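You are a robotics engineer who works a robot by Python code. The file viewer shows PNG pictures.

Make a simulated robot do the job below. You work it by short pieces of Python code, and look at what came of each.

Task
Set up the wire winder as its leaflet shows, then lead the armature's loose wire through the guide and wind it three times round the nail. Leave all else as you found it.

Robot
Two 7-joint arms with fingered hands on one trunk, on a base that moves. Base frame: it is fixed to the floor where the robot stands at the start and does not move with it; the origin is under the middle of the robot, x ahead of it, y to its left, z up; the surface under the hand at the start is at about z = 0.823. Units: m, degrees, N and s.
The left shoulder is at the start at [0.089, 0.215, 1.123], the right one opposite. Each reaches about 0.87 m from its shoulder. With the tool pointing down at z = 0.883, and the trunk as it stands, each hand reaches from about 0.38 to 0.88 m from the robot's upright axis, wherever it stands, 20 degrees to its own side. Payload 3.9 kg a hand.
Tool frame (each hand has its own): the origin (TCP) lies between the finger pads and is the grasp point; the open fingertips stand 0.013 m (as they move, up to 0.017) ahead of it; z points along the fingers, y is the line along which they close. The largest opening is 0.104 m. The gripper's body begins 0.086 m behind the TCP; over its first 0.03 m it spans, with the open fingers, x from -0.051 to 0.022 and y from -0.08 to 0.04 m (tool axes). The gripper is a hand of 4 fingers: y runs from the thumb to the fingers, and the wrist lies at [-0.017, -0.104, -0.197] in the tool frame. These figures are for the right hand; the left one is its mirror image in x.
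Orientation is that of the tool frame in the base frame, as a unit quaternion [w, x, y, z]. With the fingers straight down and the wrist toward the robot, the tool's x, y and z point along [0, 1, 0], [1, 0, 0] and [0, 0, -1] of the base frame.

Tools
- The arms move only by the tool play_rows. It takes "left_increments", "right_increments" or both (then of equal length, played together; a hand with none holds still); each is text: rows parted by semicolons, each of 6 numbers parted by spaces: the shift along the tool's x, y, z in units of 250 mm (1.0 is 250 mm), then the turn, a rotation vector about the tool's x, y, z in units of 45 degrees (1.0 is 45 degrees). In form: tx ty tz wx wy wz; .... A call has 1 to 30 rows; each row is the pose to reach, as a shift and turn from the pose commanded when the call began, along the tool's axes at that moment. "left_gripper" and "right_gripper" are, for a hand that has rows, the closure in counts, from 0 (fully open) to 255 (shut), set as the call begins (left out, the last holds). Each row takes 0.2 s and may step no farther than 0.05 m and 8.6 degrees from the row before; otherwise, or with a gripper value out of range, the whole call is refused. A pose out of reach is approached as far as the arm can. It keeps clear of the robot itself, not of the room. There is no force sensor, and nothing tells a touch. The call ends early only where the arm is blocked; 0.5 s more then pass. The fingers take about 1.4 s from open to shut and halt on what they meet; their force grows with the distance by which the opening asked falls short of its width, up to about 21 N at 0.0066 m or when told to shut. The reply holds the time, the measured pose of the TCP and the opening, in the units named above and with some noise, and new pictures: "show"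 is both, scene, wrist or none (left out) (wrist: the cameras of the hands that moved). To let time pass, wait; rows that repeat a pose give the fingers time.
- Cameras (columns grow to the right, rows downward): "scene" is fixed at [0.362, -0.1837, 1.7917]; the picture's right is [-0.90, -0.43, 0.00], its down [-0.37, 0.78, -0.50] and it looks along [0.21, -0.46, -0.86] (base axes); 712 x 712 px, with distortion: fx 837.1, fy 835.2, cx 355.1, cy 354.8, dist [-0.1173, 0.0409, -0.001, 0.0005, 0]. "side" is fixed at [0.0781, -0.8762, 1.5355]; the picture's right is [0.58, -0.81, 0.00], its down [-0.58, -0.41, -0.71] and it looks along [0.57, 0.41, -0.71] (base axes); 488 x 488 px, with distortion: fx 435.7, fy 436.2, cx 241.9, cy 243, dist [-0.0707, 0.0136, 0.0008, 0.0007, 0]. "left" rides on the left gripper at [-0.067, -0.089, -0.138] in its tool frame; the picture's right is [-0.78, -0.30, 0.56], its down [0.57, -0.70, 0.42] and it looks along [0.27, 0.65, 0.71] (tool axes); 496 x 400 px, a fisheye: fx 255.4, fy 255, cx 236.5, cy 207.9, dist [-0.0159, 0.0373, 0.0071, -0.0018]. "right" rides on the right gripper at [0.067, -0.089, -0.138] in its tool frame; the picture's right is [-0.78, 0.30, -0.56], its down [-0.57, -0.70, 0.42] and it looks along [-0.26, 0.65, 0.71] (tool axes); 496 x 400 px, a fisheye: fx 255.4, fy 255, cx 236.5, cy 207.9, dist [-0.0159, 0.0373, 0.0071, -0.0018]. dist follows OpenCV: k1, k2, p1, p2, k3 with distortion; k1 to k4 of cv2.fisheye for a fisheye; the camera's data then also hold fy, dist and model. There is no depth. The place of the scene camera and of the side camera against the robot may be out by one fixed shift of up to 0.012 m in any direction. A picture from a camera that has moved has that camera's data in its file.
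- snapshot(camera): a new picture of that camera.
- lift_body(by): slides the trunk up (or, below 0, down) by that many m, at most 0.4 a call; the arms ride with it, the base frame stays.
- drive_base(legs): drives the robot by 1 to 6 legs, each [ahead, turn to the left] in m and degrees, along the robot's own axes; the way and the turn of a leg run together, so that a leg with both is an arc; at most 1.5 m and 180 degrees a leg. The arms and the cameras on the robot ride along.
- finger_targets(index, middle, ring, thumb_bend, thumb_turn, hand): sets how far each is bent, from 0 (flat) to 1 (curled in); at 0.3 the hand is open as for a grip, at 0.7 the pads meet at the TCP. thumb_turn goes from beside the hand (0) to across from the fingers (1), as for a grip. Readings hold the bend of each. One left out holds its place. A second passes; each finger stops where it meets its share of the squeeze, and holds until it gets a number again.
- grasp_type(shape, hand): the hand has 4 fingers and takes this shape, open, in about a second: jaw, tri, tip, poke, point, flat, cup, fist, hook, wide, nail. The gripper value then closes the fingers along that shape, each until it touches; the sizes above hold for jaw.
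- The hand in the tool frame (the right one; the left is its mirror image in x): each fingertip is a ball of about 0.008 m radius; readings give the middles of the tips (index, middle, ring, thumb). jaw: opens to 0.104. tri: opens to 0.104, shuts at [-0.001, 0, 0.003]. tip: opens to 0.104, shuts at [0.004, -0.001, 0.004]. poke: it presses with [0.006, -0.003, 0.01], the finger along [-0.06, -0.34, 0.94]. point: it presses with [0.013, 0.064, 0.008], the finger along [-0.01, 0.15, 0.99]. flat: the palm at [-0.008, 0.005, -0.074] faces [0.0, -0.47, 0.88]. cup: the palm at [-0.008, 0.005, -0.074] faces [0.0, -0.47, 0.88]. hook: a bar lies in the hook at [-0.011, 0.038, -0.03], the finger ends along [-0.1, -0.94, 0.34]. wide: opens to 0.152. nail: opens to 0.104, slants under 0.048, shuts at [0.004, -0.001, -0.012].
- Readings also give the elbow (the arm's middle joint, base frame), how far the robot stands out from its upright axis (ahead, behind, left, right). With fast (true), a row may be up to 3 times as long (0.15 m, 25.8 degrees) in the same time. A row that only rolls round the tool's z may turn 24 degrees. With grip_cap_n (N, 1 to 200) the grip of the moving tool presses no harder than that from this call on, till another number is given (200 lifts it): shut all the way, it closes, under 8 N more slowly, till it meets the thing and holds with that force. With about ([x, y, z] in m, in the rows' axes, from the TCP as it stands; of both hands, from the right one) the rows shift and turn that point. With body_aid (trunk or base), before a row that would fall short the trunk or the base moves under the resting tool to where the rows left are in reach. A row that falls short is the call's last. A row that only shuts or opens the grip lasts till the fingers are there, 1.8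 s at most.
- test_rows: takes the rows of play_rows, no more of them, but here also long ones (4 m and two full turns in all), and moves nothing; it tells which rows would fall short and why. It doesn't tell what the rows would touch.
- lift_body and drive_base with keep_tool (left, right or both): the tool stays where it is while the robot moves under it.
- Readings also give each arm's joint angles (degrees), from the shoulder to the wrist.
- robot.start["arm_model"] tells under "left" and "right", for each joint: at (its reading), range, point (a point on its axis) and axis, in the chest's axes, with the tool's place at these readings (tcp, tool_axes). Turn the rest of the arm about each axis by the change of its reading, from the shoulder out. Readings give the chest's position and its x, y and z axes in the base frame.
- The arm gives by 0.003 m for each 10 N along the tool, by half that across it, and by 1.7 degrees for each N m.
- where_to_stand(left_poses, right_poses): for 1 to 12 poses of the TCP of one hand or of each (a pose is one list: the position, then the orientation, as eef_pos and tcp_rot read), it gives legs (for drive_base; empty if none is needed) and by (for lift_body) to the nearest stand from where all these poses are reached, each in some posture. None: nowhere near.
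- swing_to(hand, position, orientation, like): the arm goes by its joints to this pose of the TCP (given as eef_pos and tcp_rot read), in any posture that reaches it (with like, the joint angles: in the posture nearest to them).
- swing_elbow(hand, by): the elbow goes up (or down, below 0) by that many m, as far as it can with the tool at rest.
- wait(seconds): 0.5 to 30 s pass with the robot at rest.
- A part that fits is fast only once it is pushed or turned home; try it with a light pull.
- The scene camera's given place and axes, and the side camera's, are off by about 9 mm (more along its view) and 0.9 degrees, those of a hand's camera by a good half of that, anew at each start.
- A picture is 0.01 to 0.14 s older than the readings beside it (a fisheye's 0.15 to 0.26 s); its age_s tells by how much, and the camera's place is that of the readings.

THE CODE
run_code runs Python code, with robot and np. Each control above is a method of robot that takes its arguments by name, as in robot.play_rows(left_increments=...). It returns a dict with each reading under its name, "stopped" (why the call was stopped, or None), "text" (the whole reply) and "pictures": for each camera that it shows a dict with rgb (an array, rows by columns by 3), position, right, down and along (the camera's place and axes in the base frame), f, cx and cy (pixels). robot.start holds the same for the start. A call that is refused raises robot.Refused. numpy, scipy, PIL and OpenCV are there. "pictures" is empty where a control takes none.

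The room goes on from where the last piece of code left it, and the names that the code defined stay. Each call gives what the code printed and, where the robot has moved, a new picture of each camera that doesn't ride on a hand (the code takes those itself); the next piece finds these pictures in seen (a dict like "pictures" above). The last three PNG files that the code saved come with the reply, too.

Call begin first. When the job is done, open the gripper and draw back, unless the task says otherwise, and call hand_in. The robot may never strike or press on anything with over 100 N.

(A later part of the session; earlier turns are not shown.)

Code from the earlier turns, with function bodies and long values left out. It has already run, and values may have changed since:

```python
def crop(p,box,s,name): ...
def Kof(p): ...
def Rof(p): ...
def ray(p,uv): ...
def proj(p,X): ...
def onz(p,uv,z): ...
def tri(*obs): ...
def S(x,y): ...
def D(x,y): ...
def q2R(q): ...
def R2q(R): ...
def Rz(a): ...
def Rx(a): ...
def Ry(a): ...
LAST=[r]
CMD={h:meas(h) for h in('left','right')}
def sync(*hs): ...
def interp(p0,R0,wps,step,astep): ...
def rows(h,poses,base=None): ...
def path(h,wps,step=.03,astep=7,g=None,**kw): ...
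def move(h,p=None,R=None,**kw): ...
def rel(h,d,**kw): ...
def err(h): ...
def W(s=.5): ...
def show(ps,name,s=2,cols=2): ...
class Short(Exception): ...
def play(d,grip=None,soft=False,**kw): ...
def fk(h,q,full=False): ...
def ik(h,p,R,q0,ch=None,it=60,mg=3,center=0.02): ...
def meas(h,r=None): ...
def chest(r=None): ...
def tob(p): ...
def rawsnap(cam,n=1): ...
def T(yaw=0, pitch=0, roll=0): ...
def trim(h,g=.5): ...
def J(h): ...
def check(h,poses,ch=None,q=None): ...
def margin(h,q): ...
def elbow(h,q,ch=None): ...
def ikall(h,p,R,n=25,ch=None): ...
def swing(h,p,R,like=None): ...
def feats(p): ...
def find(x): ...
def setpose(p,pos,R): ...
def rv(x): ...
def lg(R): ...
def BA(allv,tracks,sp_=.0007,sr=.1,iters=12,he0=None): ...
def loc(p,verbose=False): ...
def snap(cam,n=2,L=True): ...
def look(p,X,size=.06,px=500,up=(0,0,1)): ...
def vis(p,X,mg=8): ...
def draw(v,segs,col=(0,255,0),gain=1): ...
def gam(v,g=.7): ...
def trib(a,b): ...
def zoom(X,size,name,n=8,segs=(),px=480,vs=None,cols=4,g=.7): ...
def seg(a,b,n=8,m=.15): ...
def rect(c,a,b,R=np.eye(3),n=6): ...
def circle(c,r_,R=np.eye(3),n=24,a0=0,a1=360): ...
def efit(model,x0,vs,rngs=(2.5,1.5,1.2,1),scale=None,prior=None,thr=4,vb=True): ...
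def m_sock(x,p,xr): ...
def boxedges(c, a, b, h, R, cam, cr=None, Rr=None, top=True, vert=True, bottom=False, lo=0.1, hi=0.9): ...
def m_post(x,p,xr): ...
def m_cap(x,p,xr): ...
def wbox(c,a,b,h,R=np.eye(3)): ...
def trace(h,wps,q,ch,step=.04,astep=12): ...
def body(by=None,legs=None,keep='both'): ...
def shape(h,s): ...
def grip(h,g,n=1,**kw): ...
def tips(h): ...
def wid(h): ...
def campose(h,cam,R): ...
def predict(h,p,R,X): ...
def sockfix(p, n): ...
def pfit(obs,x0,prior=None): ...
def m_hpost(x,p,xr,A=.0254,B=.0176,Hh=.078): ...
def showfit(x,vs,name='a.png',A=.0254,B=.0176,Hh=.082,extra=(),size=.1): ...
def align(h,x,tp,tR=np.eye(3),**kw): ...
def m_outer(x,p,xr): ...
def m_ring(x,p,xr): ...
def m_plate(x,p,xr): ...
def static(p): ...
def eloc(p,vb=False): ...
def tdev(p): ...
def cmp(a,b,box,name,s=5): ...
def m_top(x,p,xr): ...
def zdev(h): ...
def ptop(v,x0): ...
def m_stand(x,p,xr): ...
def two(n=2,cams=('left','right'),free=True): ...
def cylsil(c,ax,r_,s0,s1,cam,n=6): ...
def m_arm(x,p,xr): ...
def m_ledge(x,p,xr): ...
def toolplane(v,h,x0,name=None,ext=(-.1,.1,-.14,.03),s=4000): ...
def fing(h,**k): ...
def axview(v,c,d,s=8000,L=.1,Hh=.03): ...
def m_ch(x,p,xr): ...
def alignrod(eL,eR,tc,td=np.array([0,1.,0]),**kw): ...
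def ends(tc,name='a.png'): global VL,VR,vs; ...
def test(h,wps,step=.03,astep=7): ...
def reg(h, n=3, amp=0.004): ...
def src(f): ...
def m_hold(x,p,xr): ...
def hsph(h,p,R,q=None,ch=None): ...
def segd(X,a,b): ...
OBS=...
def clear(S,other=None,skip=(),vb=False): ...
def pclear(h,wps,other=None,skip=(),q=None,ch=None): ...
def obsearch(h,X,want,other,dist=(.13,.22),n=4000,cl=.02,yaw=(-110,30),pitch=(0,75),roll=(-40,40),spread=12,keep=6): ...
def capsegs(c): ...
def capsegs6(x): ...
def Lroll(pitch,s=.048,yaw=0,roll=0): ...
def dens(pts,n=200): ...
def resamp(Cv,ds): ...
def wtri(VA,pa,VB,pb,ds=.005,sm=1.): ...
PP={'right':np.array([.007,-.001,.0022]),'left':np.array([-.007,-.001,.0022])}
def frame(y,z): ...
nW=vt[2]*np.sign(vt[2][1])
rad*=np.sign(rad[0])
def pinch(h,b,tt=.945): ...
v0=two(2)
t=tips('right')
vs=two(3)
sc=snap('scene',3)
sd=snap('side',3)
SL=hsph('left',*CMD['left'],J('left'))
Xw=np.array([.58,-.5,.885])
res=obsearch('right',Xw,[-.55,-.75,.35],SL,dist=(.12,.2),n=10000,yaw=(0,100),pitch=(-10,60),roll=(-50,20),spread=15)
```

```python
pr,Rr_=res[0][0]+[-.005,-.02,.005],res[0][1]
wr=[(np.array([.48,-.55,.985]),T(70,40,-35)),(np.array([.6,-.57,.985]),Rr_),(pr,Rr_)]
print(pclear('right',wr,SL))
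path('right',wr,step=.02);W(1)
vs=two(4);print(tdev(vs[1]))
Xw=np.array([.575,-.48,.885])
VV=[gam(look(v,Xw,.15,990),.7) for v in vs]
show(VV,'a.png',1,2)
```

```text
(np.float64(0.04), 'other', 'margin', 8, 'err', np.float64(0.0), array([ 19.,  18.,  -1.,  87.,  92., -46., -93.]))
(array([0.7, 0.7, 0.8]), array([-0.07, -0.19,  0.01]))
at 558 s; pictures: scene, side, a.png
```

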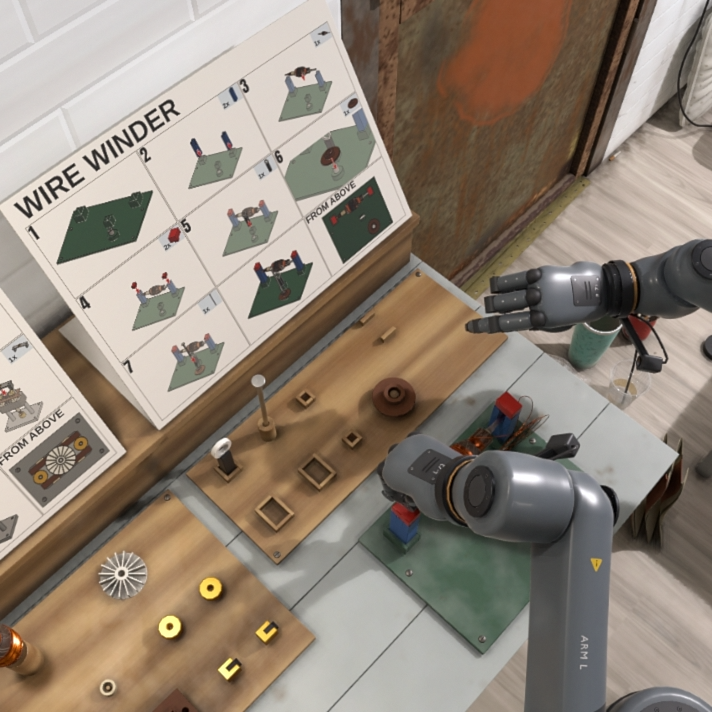

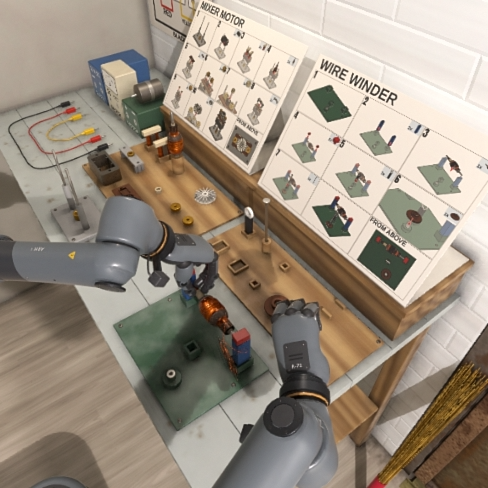

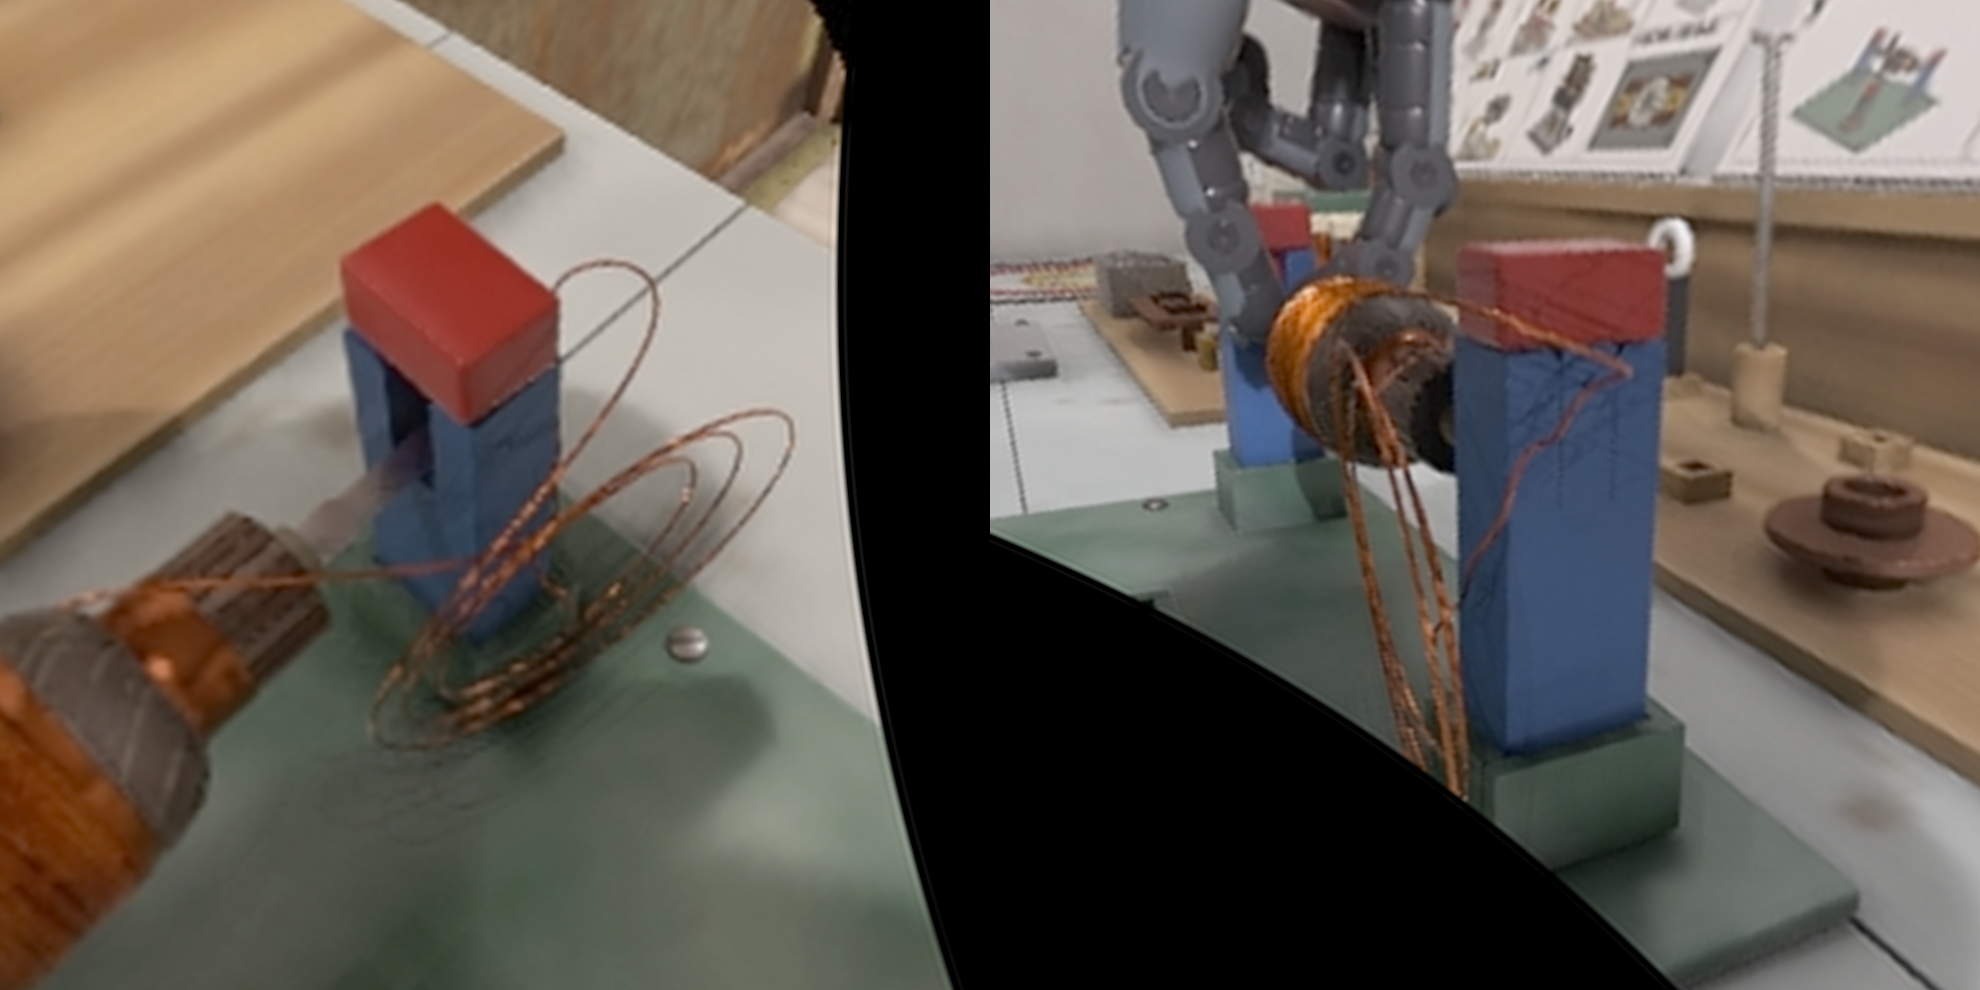

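```python
pa=[(556,290),(575,270),(610,262),(645,275),(657,305),(640,360),(600,420),(560,470),(510,530),(460,590)]
pb=[(600,395),(622,380),(640,372),(625,360),(600,352),(560,335),(520,320),(480,306),(440,297),(370,283)]
print(tri((VV[0],(610,262)),(VV[1],(640,372))))
for q in [(556,290),(610,262),(657,305),(600,420),(510,530),(575,595),(545,560),(795,430)]:
    d=ray(VV[0],q);print(q,np.round(proj(VV[1],[VV[0]['position']+d*t for t in (.14,.17,.2)])).tolist())
segs=[np.array([VV[0]['position']+ray(VV[0],q)*t for t in np.linspace(.12,.22,10)]) for q in [(556,290),(610,262),(657,305),(600,420),(510,530),(575,595),(545,560),(795,430)]]
show([VV[0],draw(VV[1],segs)],'a.png',1,2)
```

```text
(array([ 0.58  , -0.5101,  0.9087]), array([0.0001, 0.0001]))
(556, 290) [[432.0, 143.0], [576.0, 316.0], [724.0, 494.0]]
(610, 262) [[425.0, 121.0], [578.0, 300.0], [738.0, 489.0]]
(657, 305) [[379.0, 145.0], [524.0, 335.0], [677.0, 537.0]]
(600, 420) [[340.0, 217.0], [460.0, 404.0], [583.0, 594.0]]
(510, 530) [[317.0, 266.0], [418.0, 441.0], [518.0, 611.0]]
(575, 595) [[252.0, 295.0], [344.0, 480.0], [433.0, 661.0]]
(545, 560) [[285.0, 280.0], [382.0, 460.0], [478.0, 636.0]]
(795, 430) [[224.0, 206.0], [337.0, 428.0], [462.0, 671.0]]
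at 558 s; pictures: a.png
```

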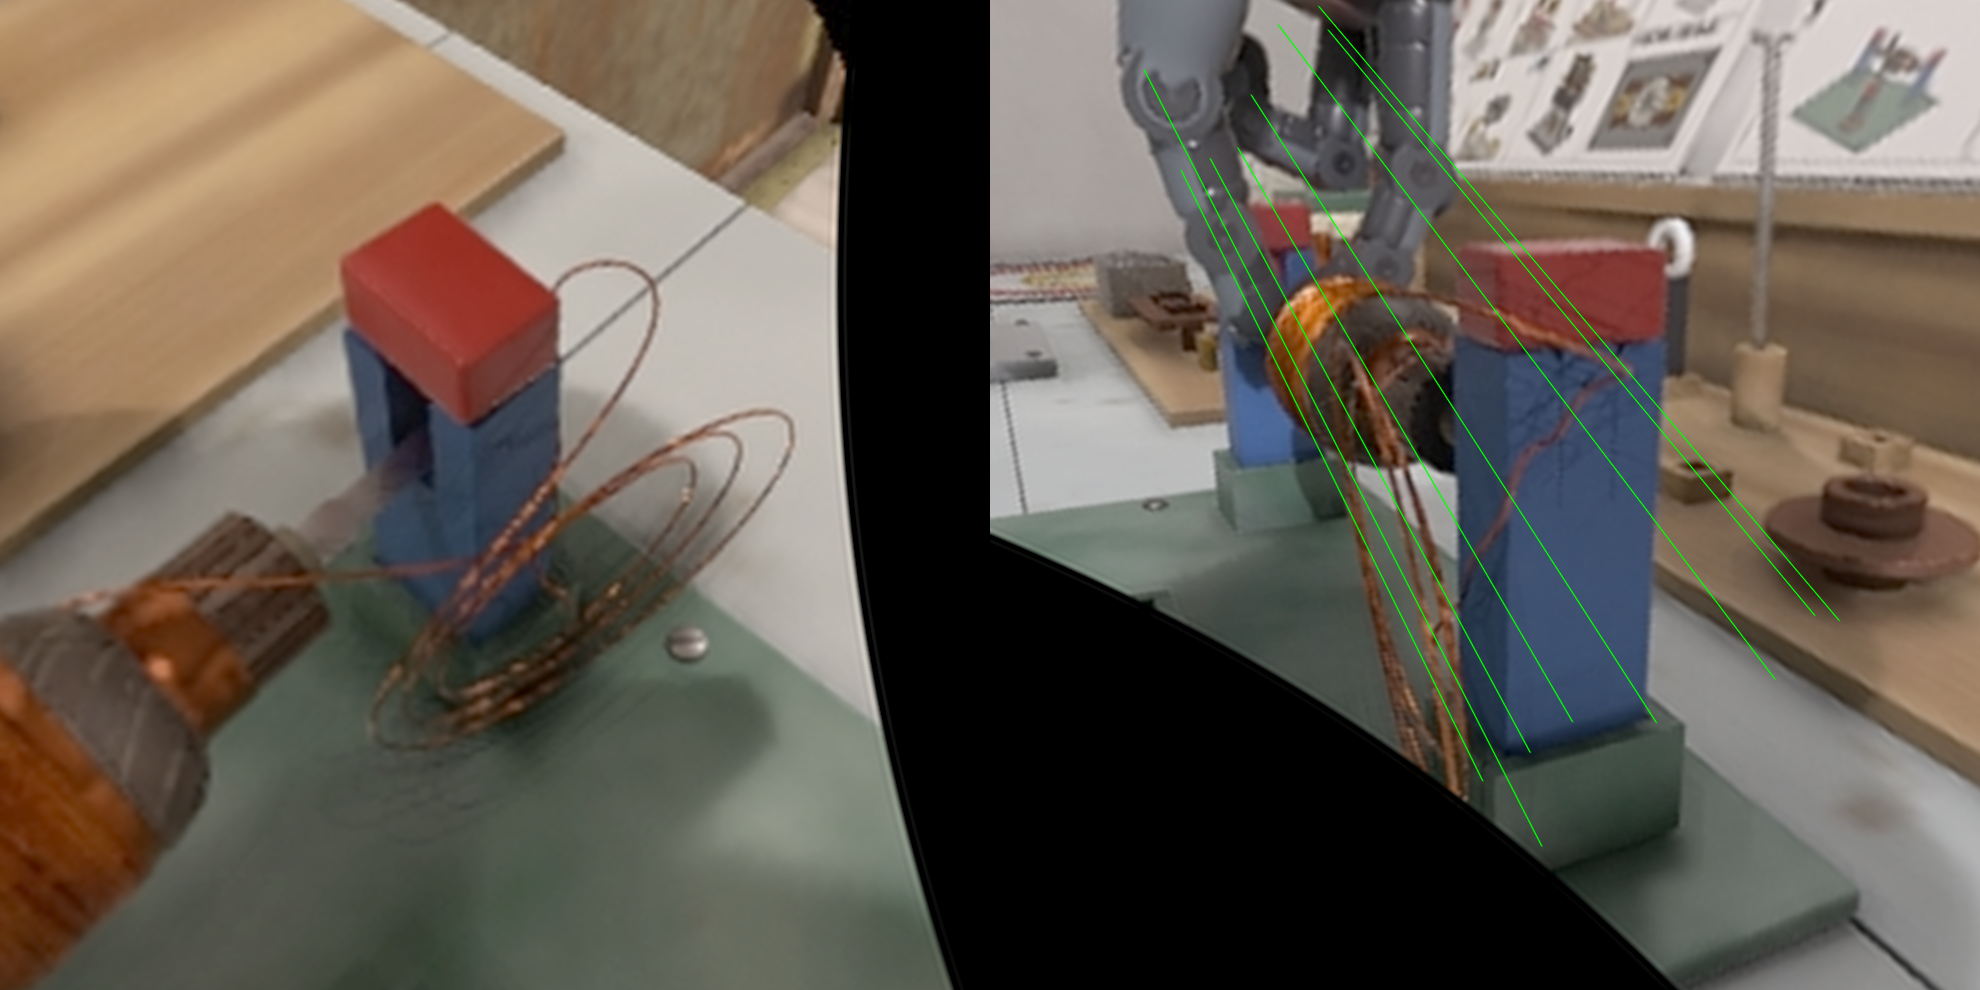

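```python
rel('left',[0,0,.002])
grip('left',190,n=3,grip_cap_n=200)
rel('left',[0,0,.04],step=.01);W(2)
reg('left')
vs=two(3);print(tdev(vs[0]),tdev(vs[1]))
Xw=np.array([.56,-.47,.87])
VV=[gam(look(v,Xw,.17,990),.7) for v in vs]
show(VV,'a.png',1,2)
```

```text
reg left [-0.6889 -0.1222 -1.1667] [ 0.1483  0.0117 -0.0633]
(array([-1.1, -0.6, -0.5]), array([-0.06, -0.02,  0.01])) (array([0.6, 0.2, 0.8]), array([-0.14, -0.14, -0.07]))
at 567 s; pictures: scene, side, a.png
```

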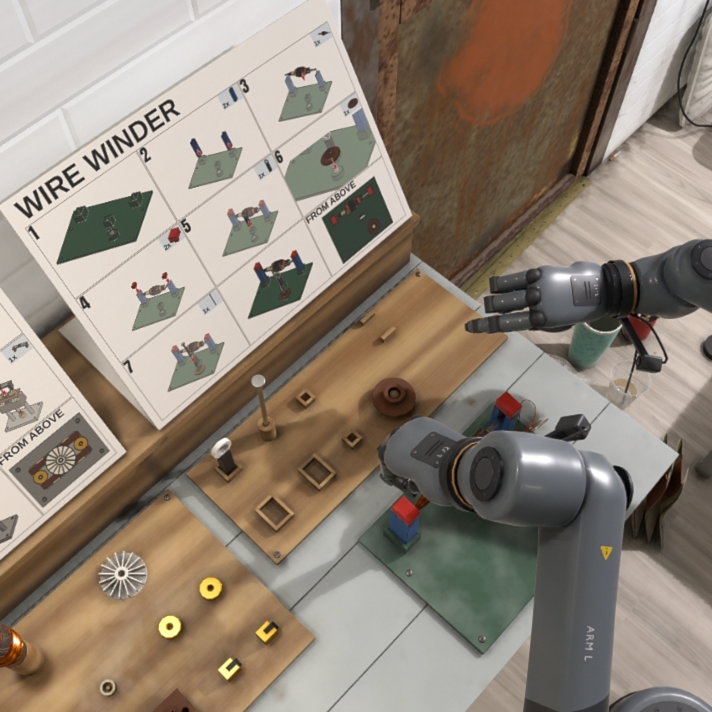

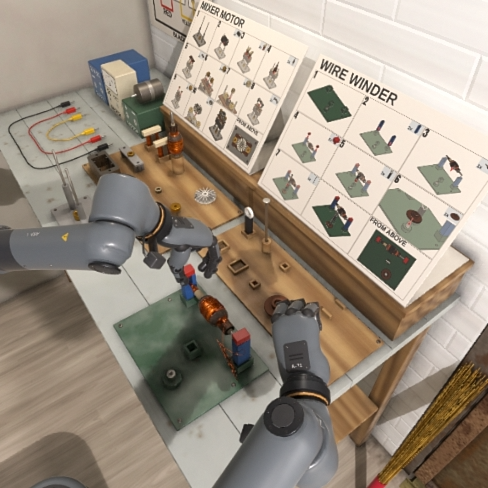

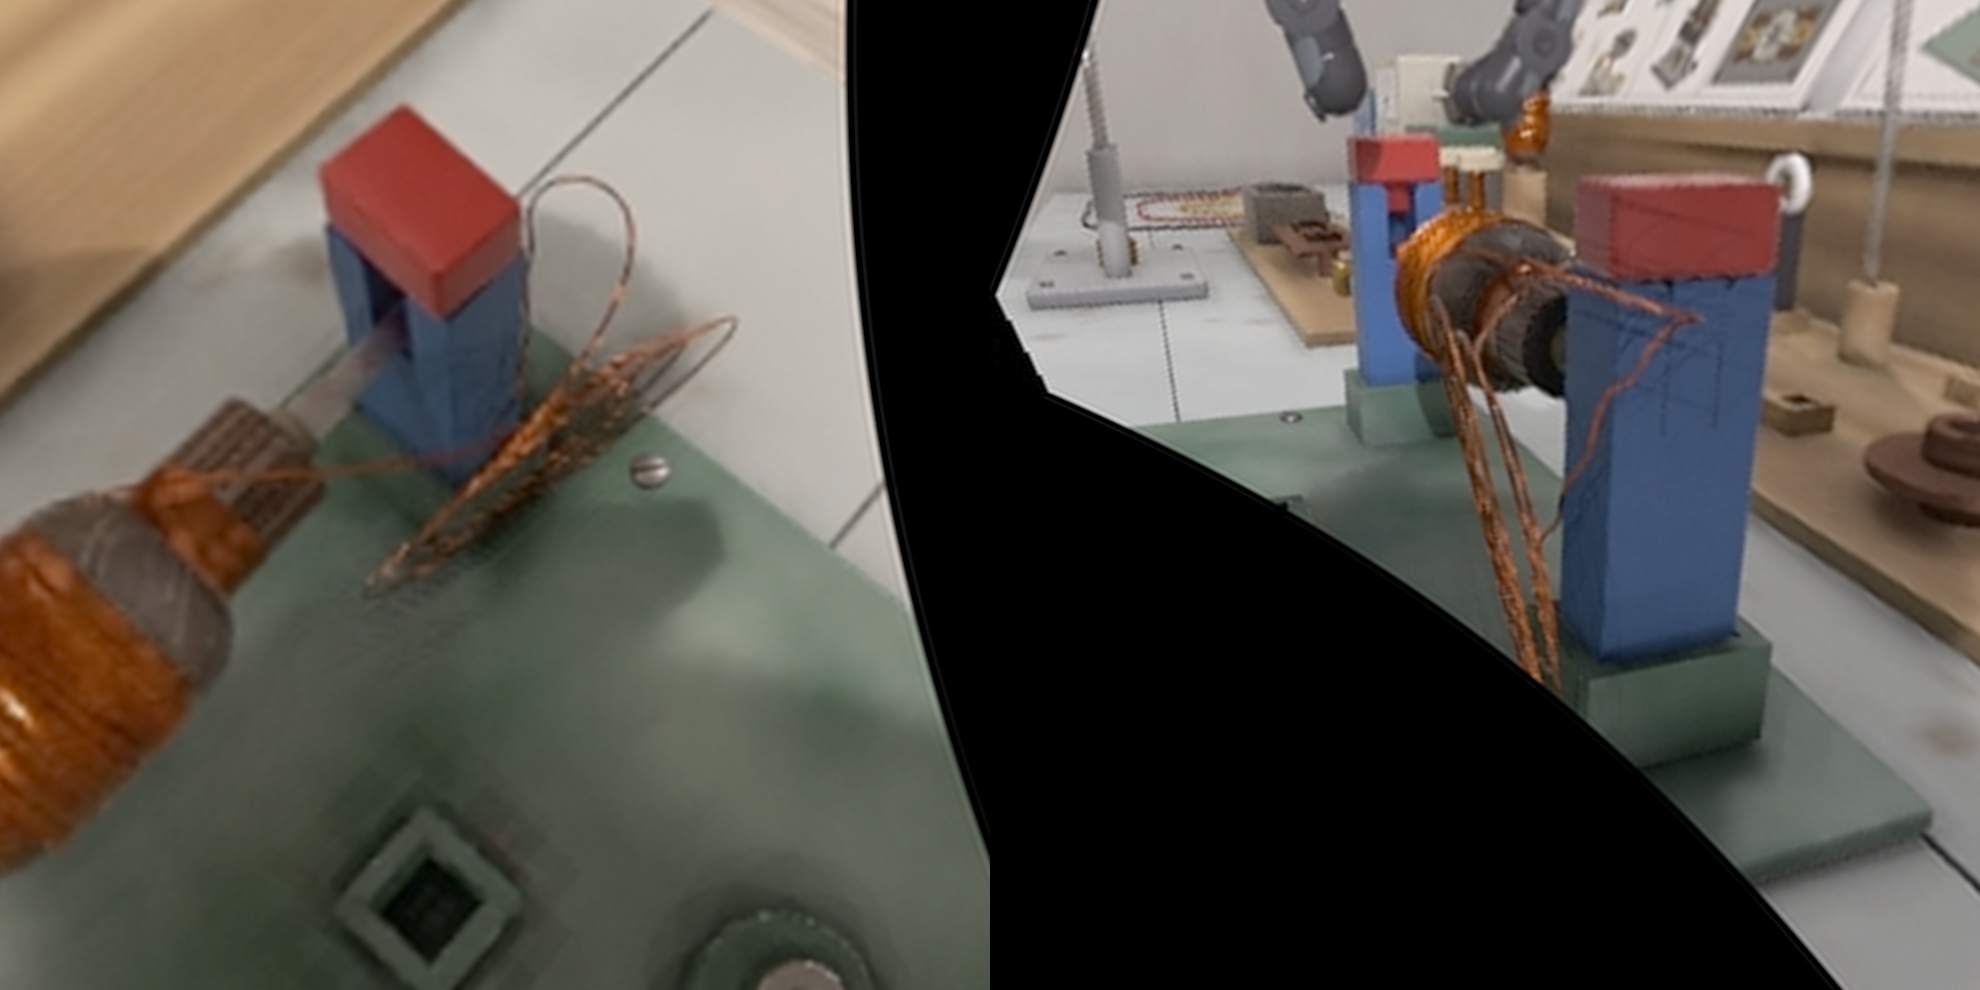

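```python
ap=tri((VV[0],(578,178)),(VV[1],(705,318)));print(ap)
ap=ap[0]
RP=T(90,60,0);SR=hsph('right',ap-RP@PP['right'],RP)
OBS['coil']=([.555,-.465,.87],[.555,-.5,.87],.04)
res=obsearch('left',ap,[-.85,0.05,.5],SR,dist=(.1,.2),n=14000,yaw=(-100,10),pitch=(0,70),roll=(-30,50),spread=15)
```

```text
(array([ 0.5754, -0.5074,  0.9071]), array([0.0001, 0.0001]))
0 [-18.  38.  27.] [ 0.642 -0.424  0.95 ] [416. 209.] 0.106 [-0.83  0.1   0.55] 0.025 other [ 38.  16. -62.  80. -40. -66.  70.] 39
1 [-37.  39.  50.] [ 0.64  -0.442  0.989] [436. 209.] 0.111 [-0.86  0.07  0.5 ] 0.024 other [ 43.  17. -68.  80. -45. -68.  62.] 40
2 [-15.  43.  30.] [ 0.633 -0.407  0.952] [427. 177.] 0.104 [-0.89  0.15  0.44] 0.023 arm [ 36.  16. -62.  80. -48. -70.  75.] 39
3 [-5. 55. 13.] [ 0.64  -0.433  0.963] [410. 289.] 0.101 [-0.87 -0.03  0.49] 0.024 postR [ 33.  13. -60.  74. -62. -64.  95.] 36
4 [-21.  52.  49.] [ 0.613 -0.419  0.986] [439. 210.] 0.101 [-0.93 -0.12  0.34] 0.031 other [ 39.  10. -67.  72. -60. -84.  74.] 31
5 [-22.  51.  25.] [ 0.646 -0.437  0.971] [431. 260.] 0.107 [-0.85  0.13  0.5 ] 0.029 other [ 35.  17. -60.  78. -58. -57.  85.] 40
at 567 s; pictures: none, as the robot has not moved
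```

```python
pP=ap-RP@PP['right']
pinch('right',.65)
wr=[(np.array([.65,-.57,.95]),T(85,55,-20)),(pP-RP[:,2]*.05+[0,0,.005],RP),(pP-RP[:,2]*.025,RP)]
print(pclear('right',wr,None,skip=('coil',)))
path('right',wr,step=.015)
pl,Rl=res[5]
wl=[(np.array([.62,-.39,.99]),T(-15,30,15)),(pl+[0,0,.02],Rl),(pl,Rl)]
print(pclear('left',wl,hsph('right',*CMD['right'],J('right'))))
path('left',wl,step=.015);W(1)
vs=two(3);print(tdev(vs[0]),tdev(vs[1]))
VV=[gam(look(v,ap-[0,0,.01],.09,900),.7) for v in vs]
show([draw(V,[[ap]]) for V in VV],'a.png',1,2)
```

```text
pinch 0.65 [0.0073 0.0142 0.0037] [ 0.0067 -0.017   0.0037] [0.65, 0.93, 0.95, 0.65, 0.96]
(np.float64(0.01), 'postR', 'margin', 13, 'err', np.float64(0.0), array([  43.,   20.,    6.,   36.,  111., -101.,  -98.]))
(np.float64(0.018), 'arm', 'margin', 31, 'err', np.float64(0.0), array([ 35.,  17., -60.,  78., -58., -57.,  85.]))
(array([-0.1,  0. ,  0.7]), array([-0.27,  0.03,  0.15])) (array([-0.7, -1.4,  1.8]), array([-0.15,  0.23, -0.09]))
at 574 s; pictures: scene, side, a.png
```

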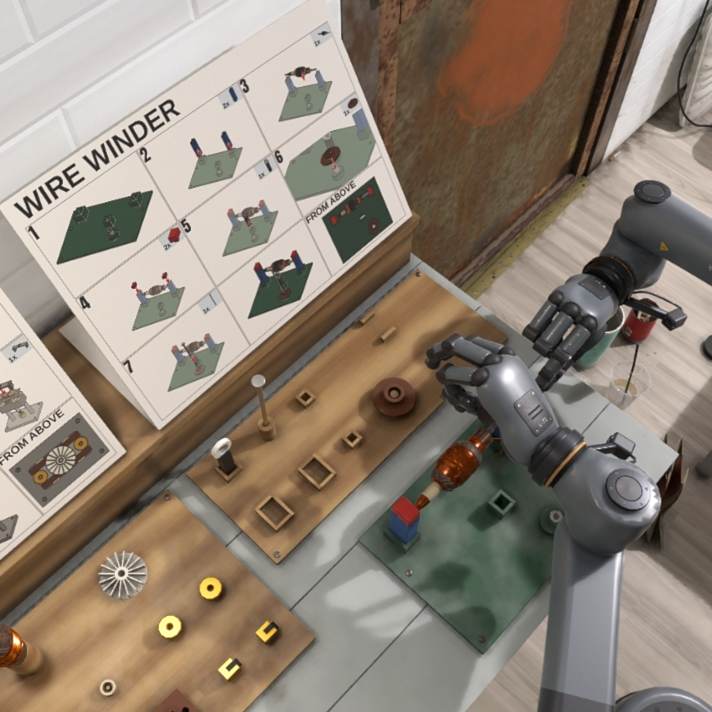

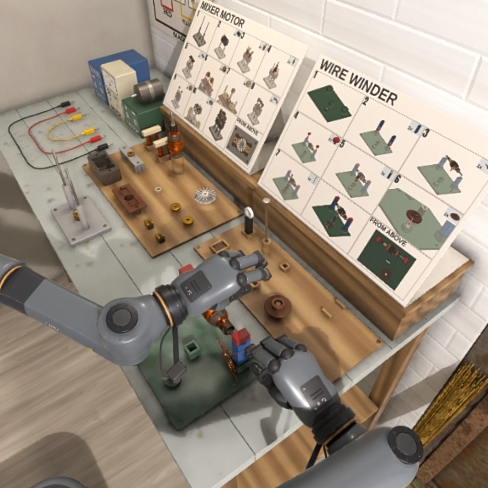

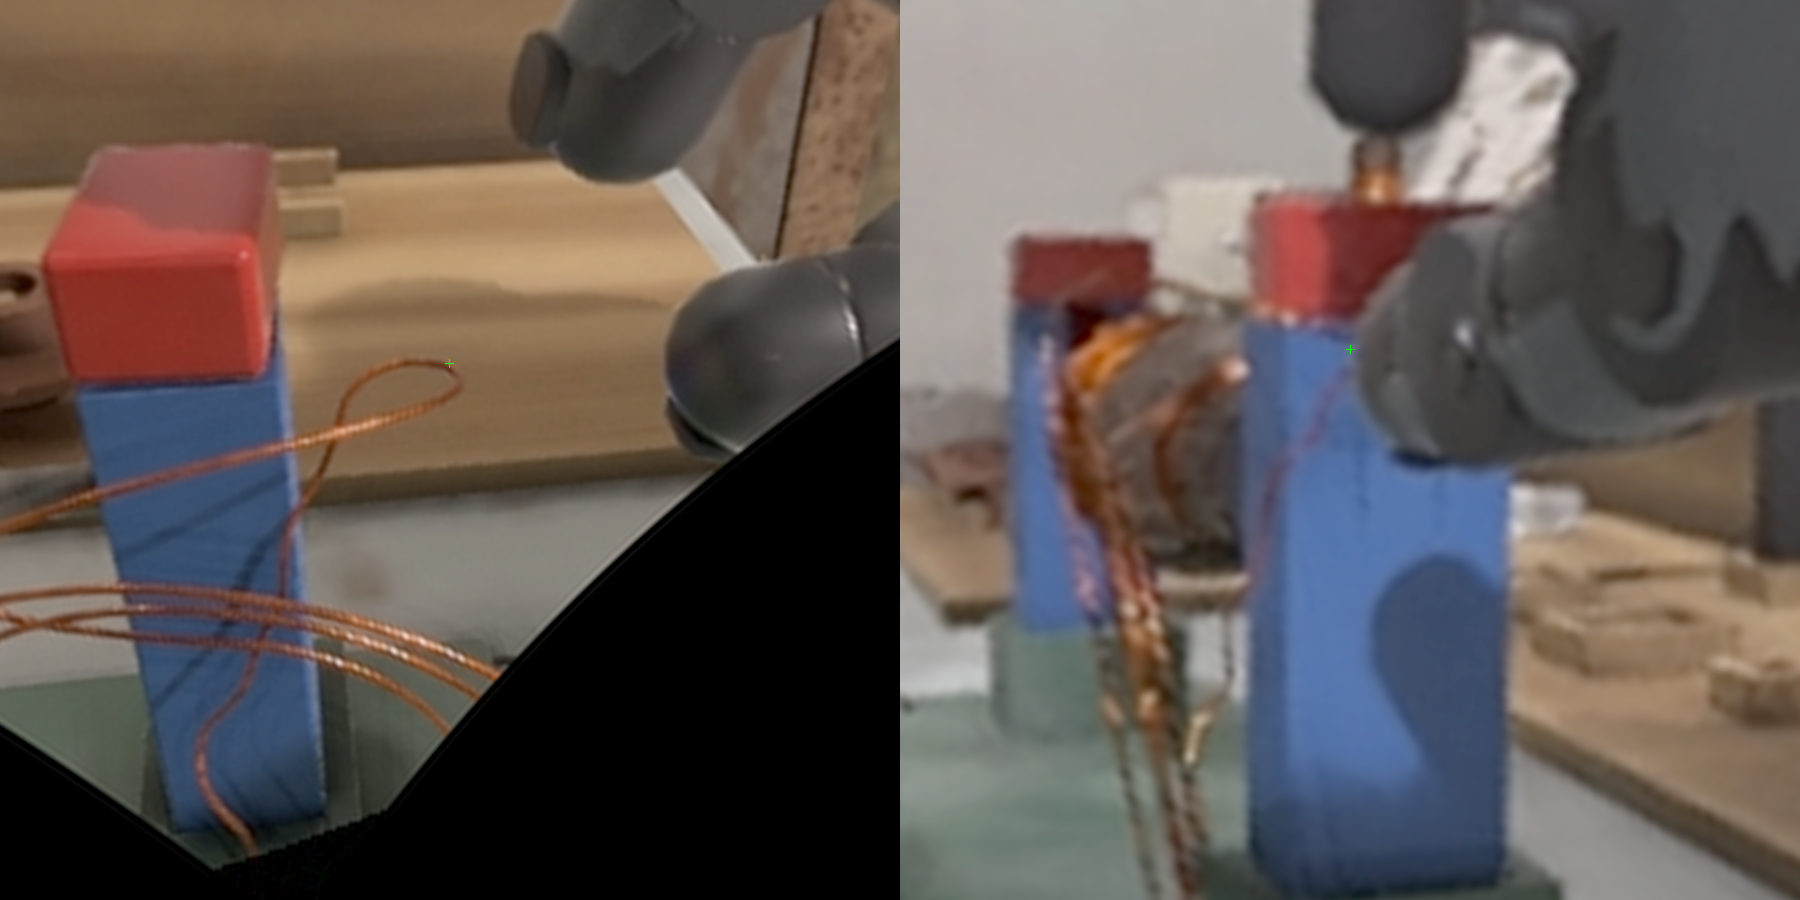

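```python
pinch('right',.675)
pP=ap+[-.001,0,-.0005]-RP@PP['right']+[.0005,.001,-.001]
move('right',pP,RP,step=.005);W(.5)
def LV(X,size=.05,px=480,n=1,c='left'): return gam(look(two(n,(c,))[0],X,size,px),.65)
ims=[LV(ap)]
for b in (.695,.705,.712):
    pinch('right',b);ims.append(LV(ap))
show(ims,'a.png',1,4)
```

```text
pinch 0.675 [0.0083 0.0128 0.0035] [ 0.007  -0.0136  0.0041] [0.67, 0.93, 0.95, 0.67, 0.97]
pinch 0.695 [0.0086 0.0091 0.0042] [ 0.0065 -0.0111  0.0039] [0.7, 0.93, 0.95, 0.69, 0.97]
pinch 0.705 [0.007  0.0077 0.004 ] [ 0.0072 -0.01    0.0034] [0.7, 0.93, 0.95, 0.71, 0.98]
pinch 0.712 [0.007  0.0059 0.0033] [ 0.0074 -0.0077  0.0031] [0.71, 0.93, 0.95, 0.71, 0.97]
at 580 s; pictures: scene, side, a.png
```

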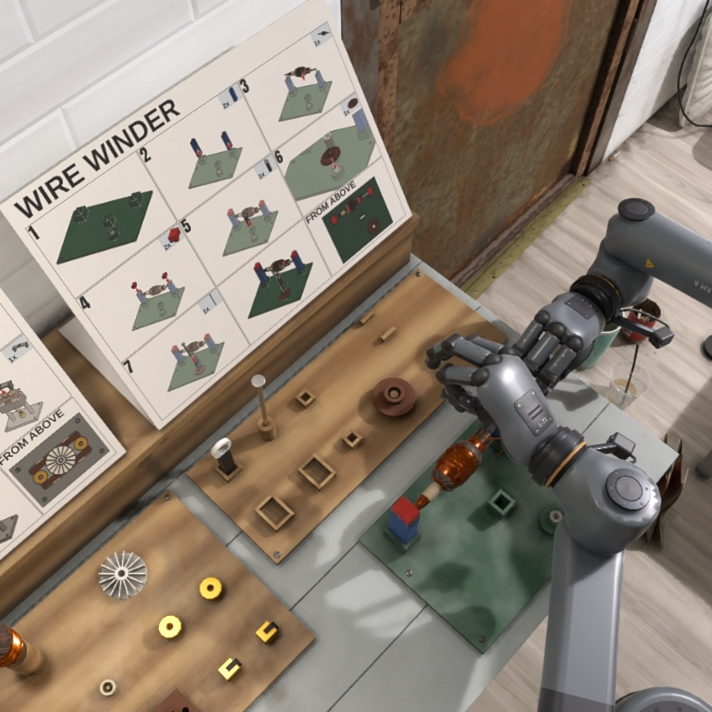

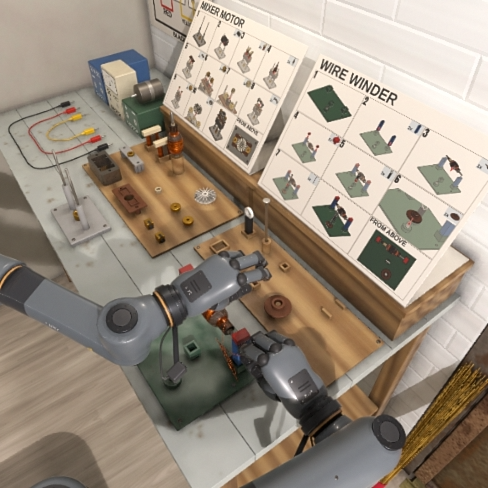

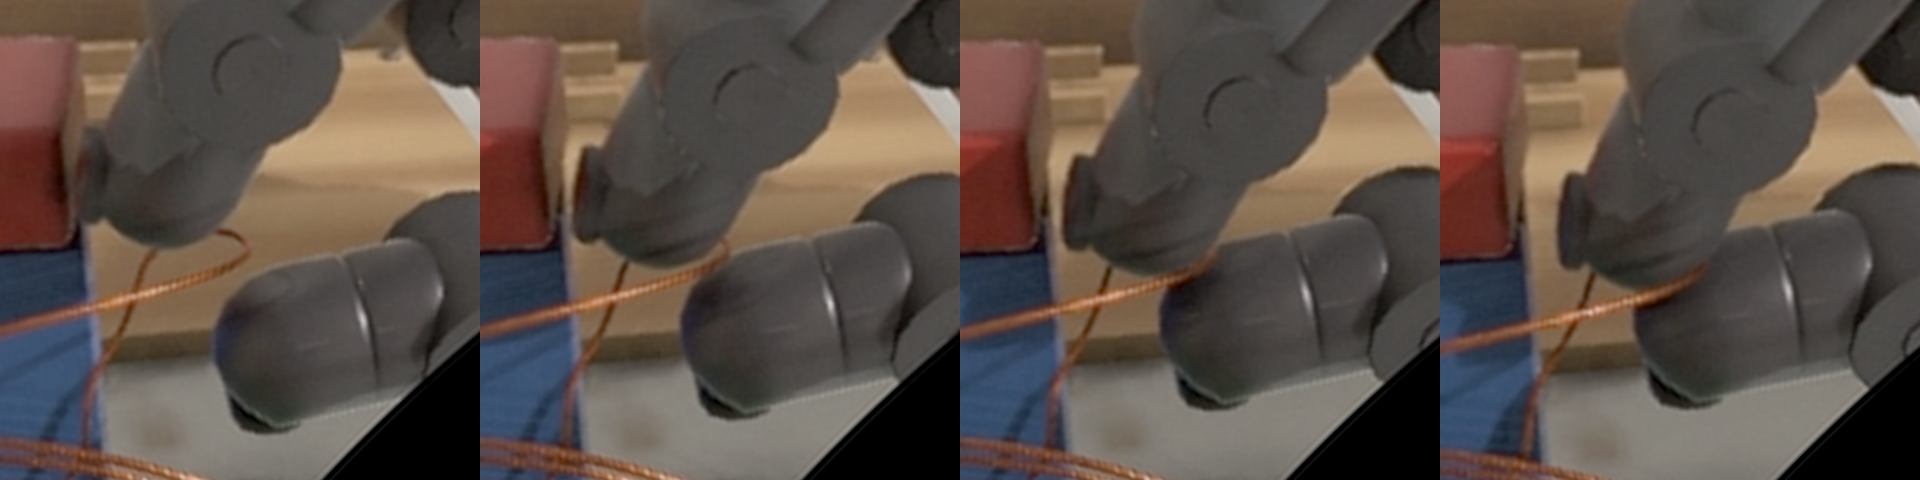

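```python
ims=[]
rel('right',[.003,-.012,.012],step=.004);W(.5)
def PW(h): return CMD[h][0]+CMD[h][1]@PP[h]
ims.append(LV(PW('right'),.07))
W(10);ims.append(LV(PW('right'),.07))
rel('right',[.02,-.01,.025],step=.005);W(.5)
ims.append(LV(PW('right'),.07))
W(10);ims.append(LV(PW('right'),.07))
print(tips('right')[[0,3]])
show(ims,'a.png',1,4)
vs=two(2);show([gam(v) for v in vs],'b.png',2,2)
```

```text
[[ 0.007   0.0059  0.0033]
 [ 0.0074 -0.0077  0.0031]]
at 605 s; pictures: scene, side, a.png, b.png
```

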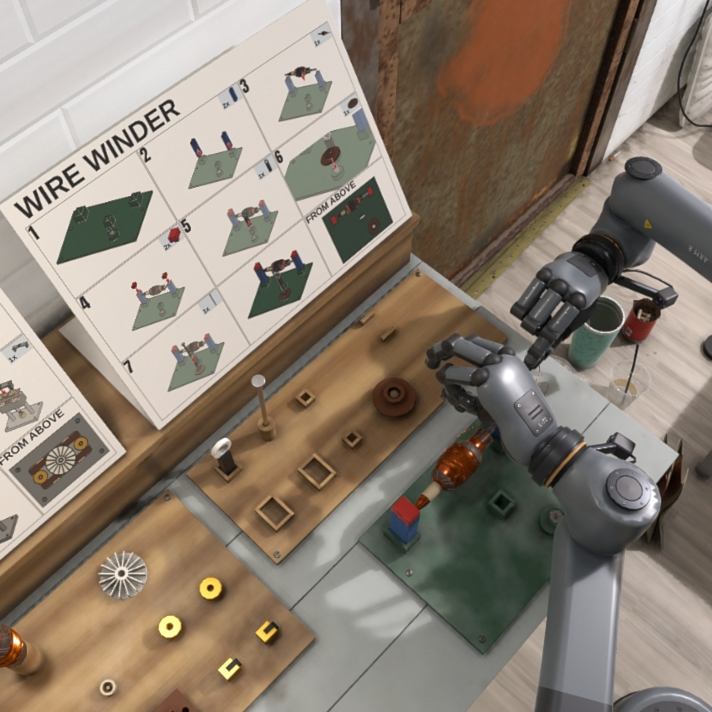

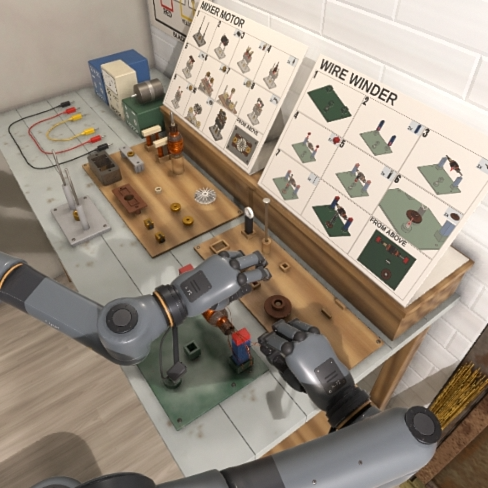

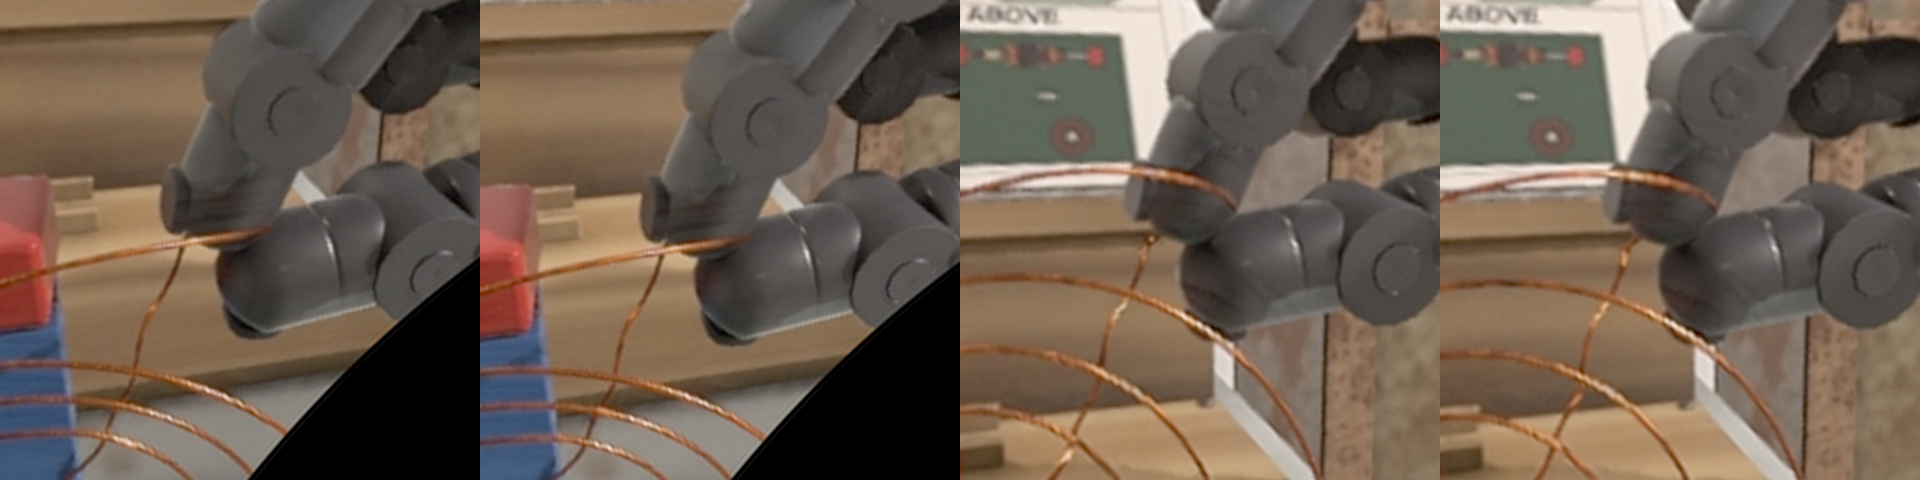

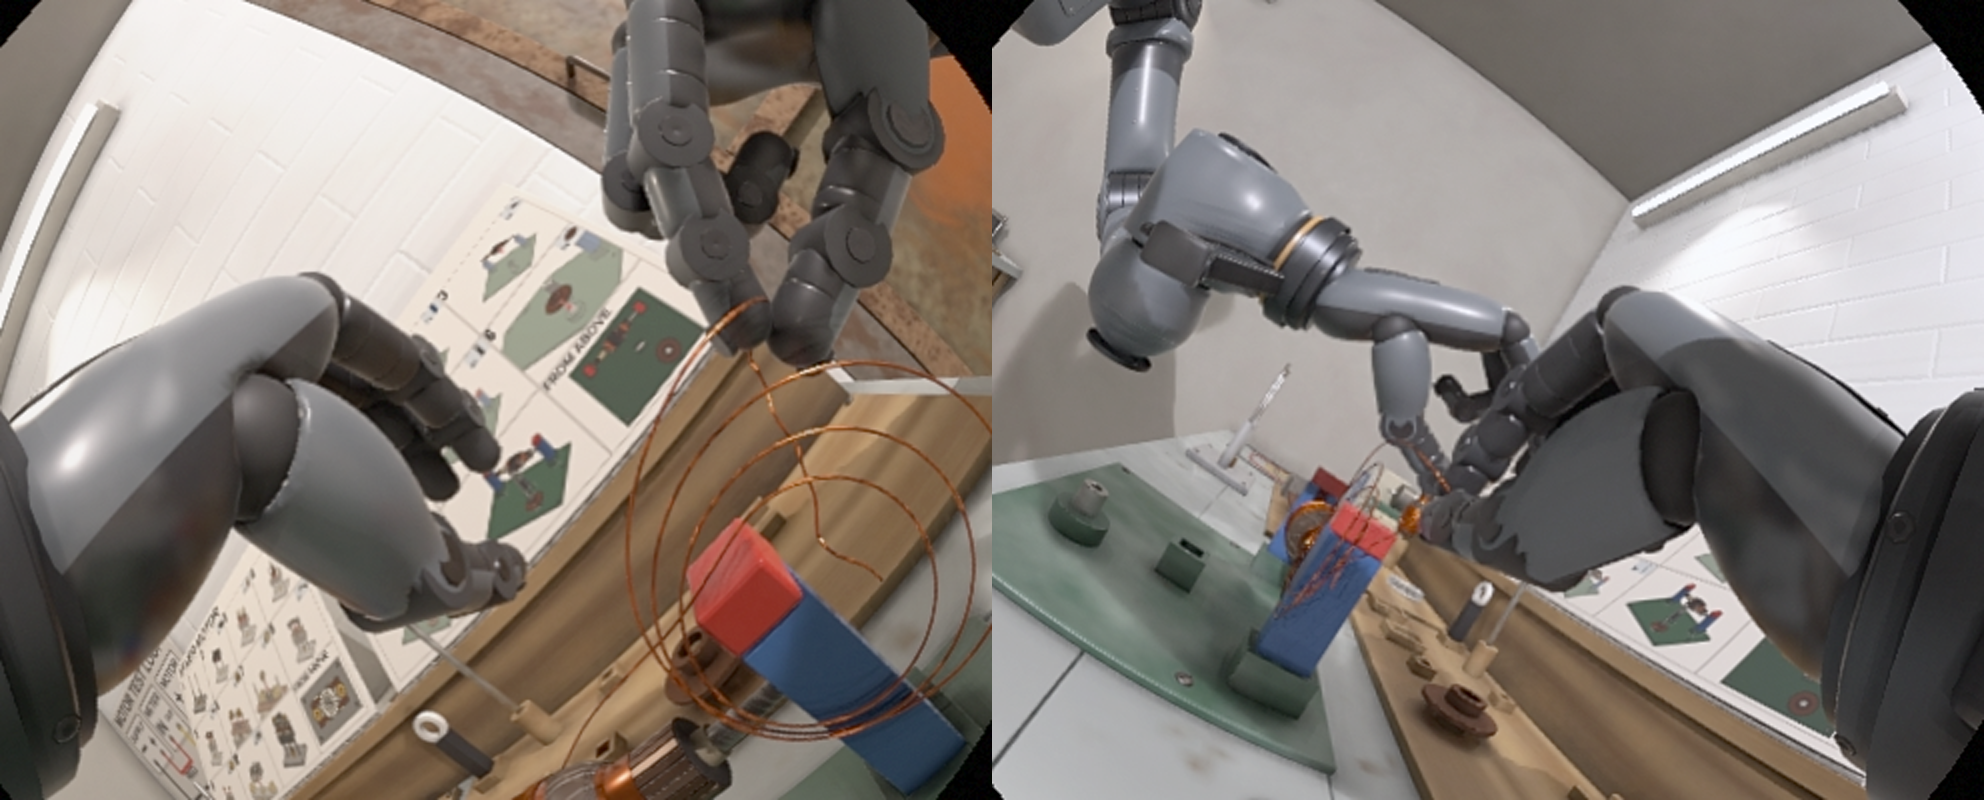

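```python
rel('left',[-.035,.0,.0],step=.015);W(.5)
va=two(3,('left',))[0]
move('left',np.array([.60,-.36,1.0]),T(-45,45,25),step=.015);W(.5)
vb=two(3,('left',))[0]
print(tdev(va),tdev(vb),va['position'],vb['position'])
Xw=np.array([.572,-.51,.91])
VV=[gam(look(v,Xw,.13,990),.7) for v in (va,vb)]
show(VV,'a.png',1,2)
```

```text
(array([0.4, 0.1, 0.9]), array([-0.22,  0.17,  0.18])) (array([0.3, 0.1, 0.6]), array([-0.07,  0.08, -0.06])) [ 0.45   -0.4942  0.9624] [ 0.4291 -0.3477  1.0048]
at 609 s; pictures: scene, side, a.png
```

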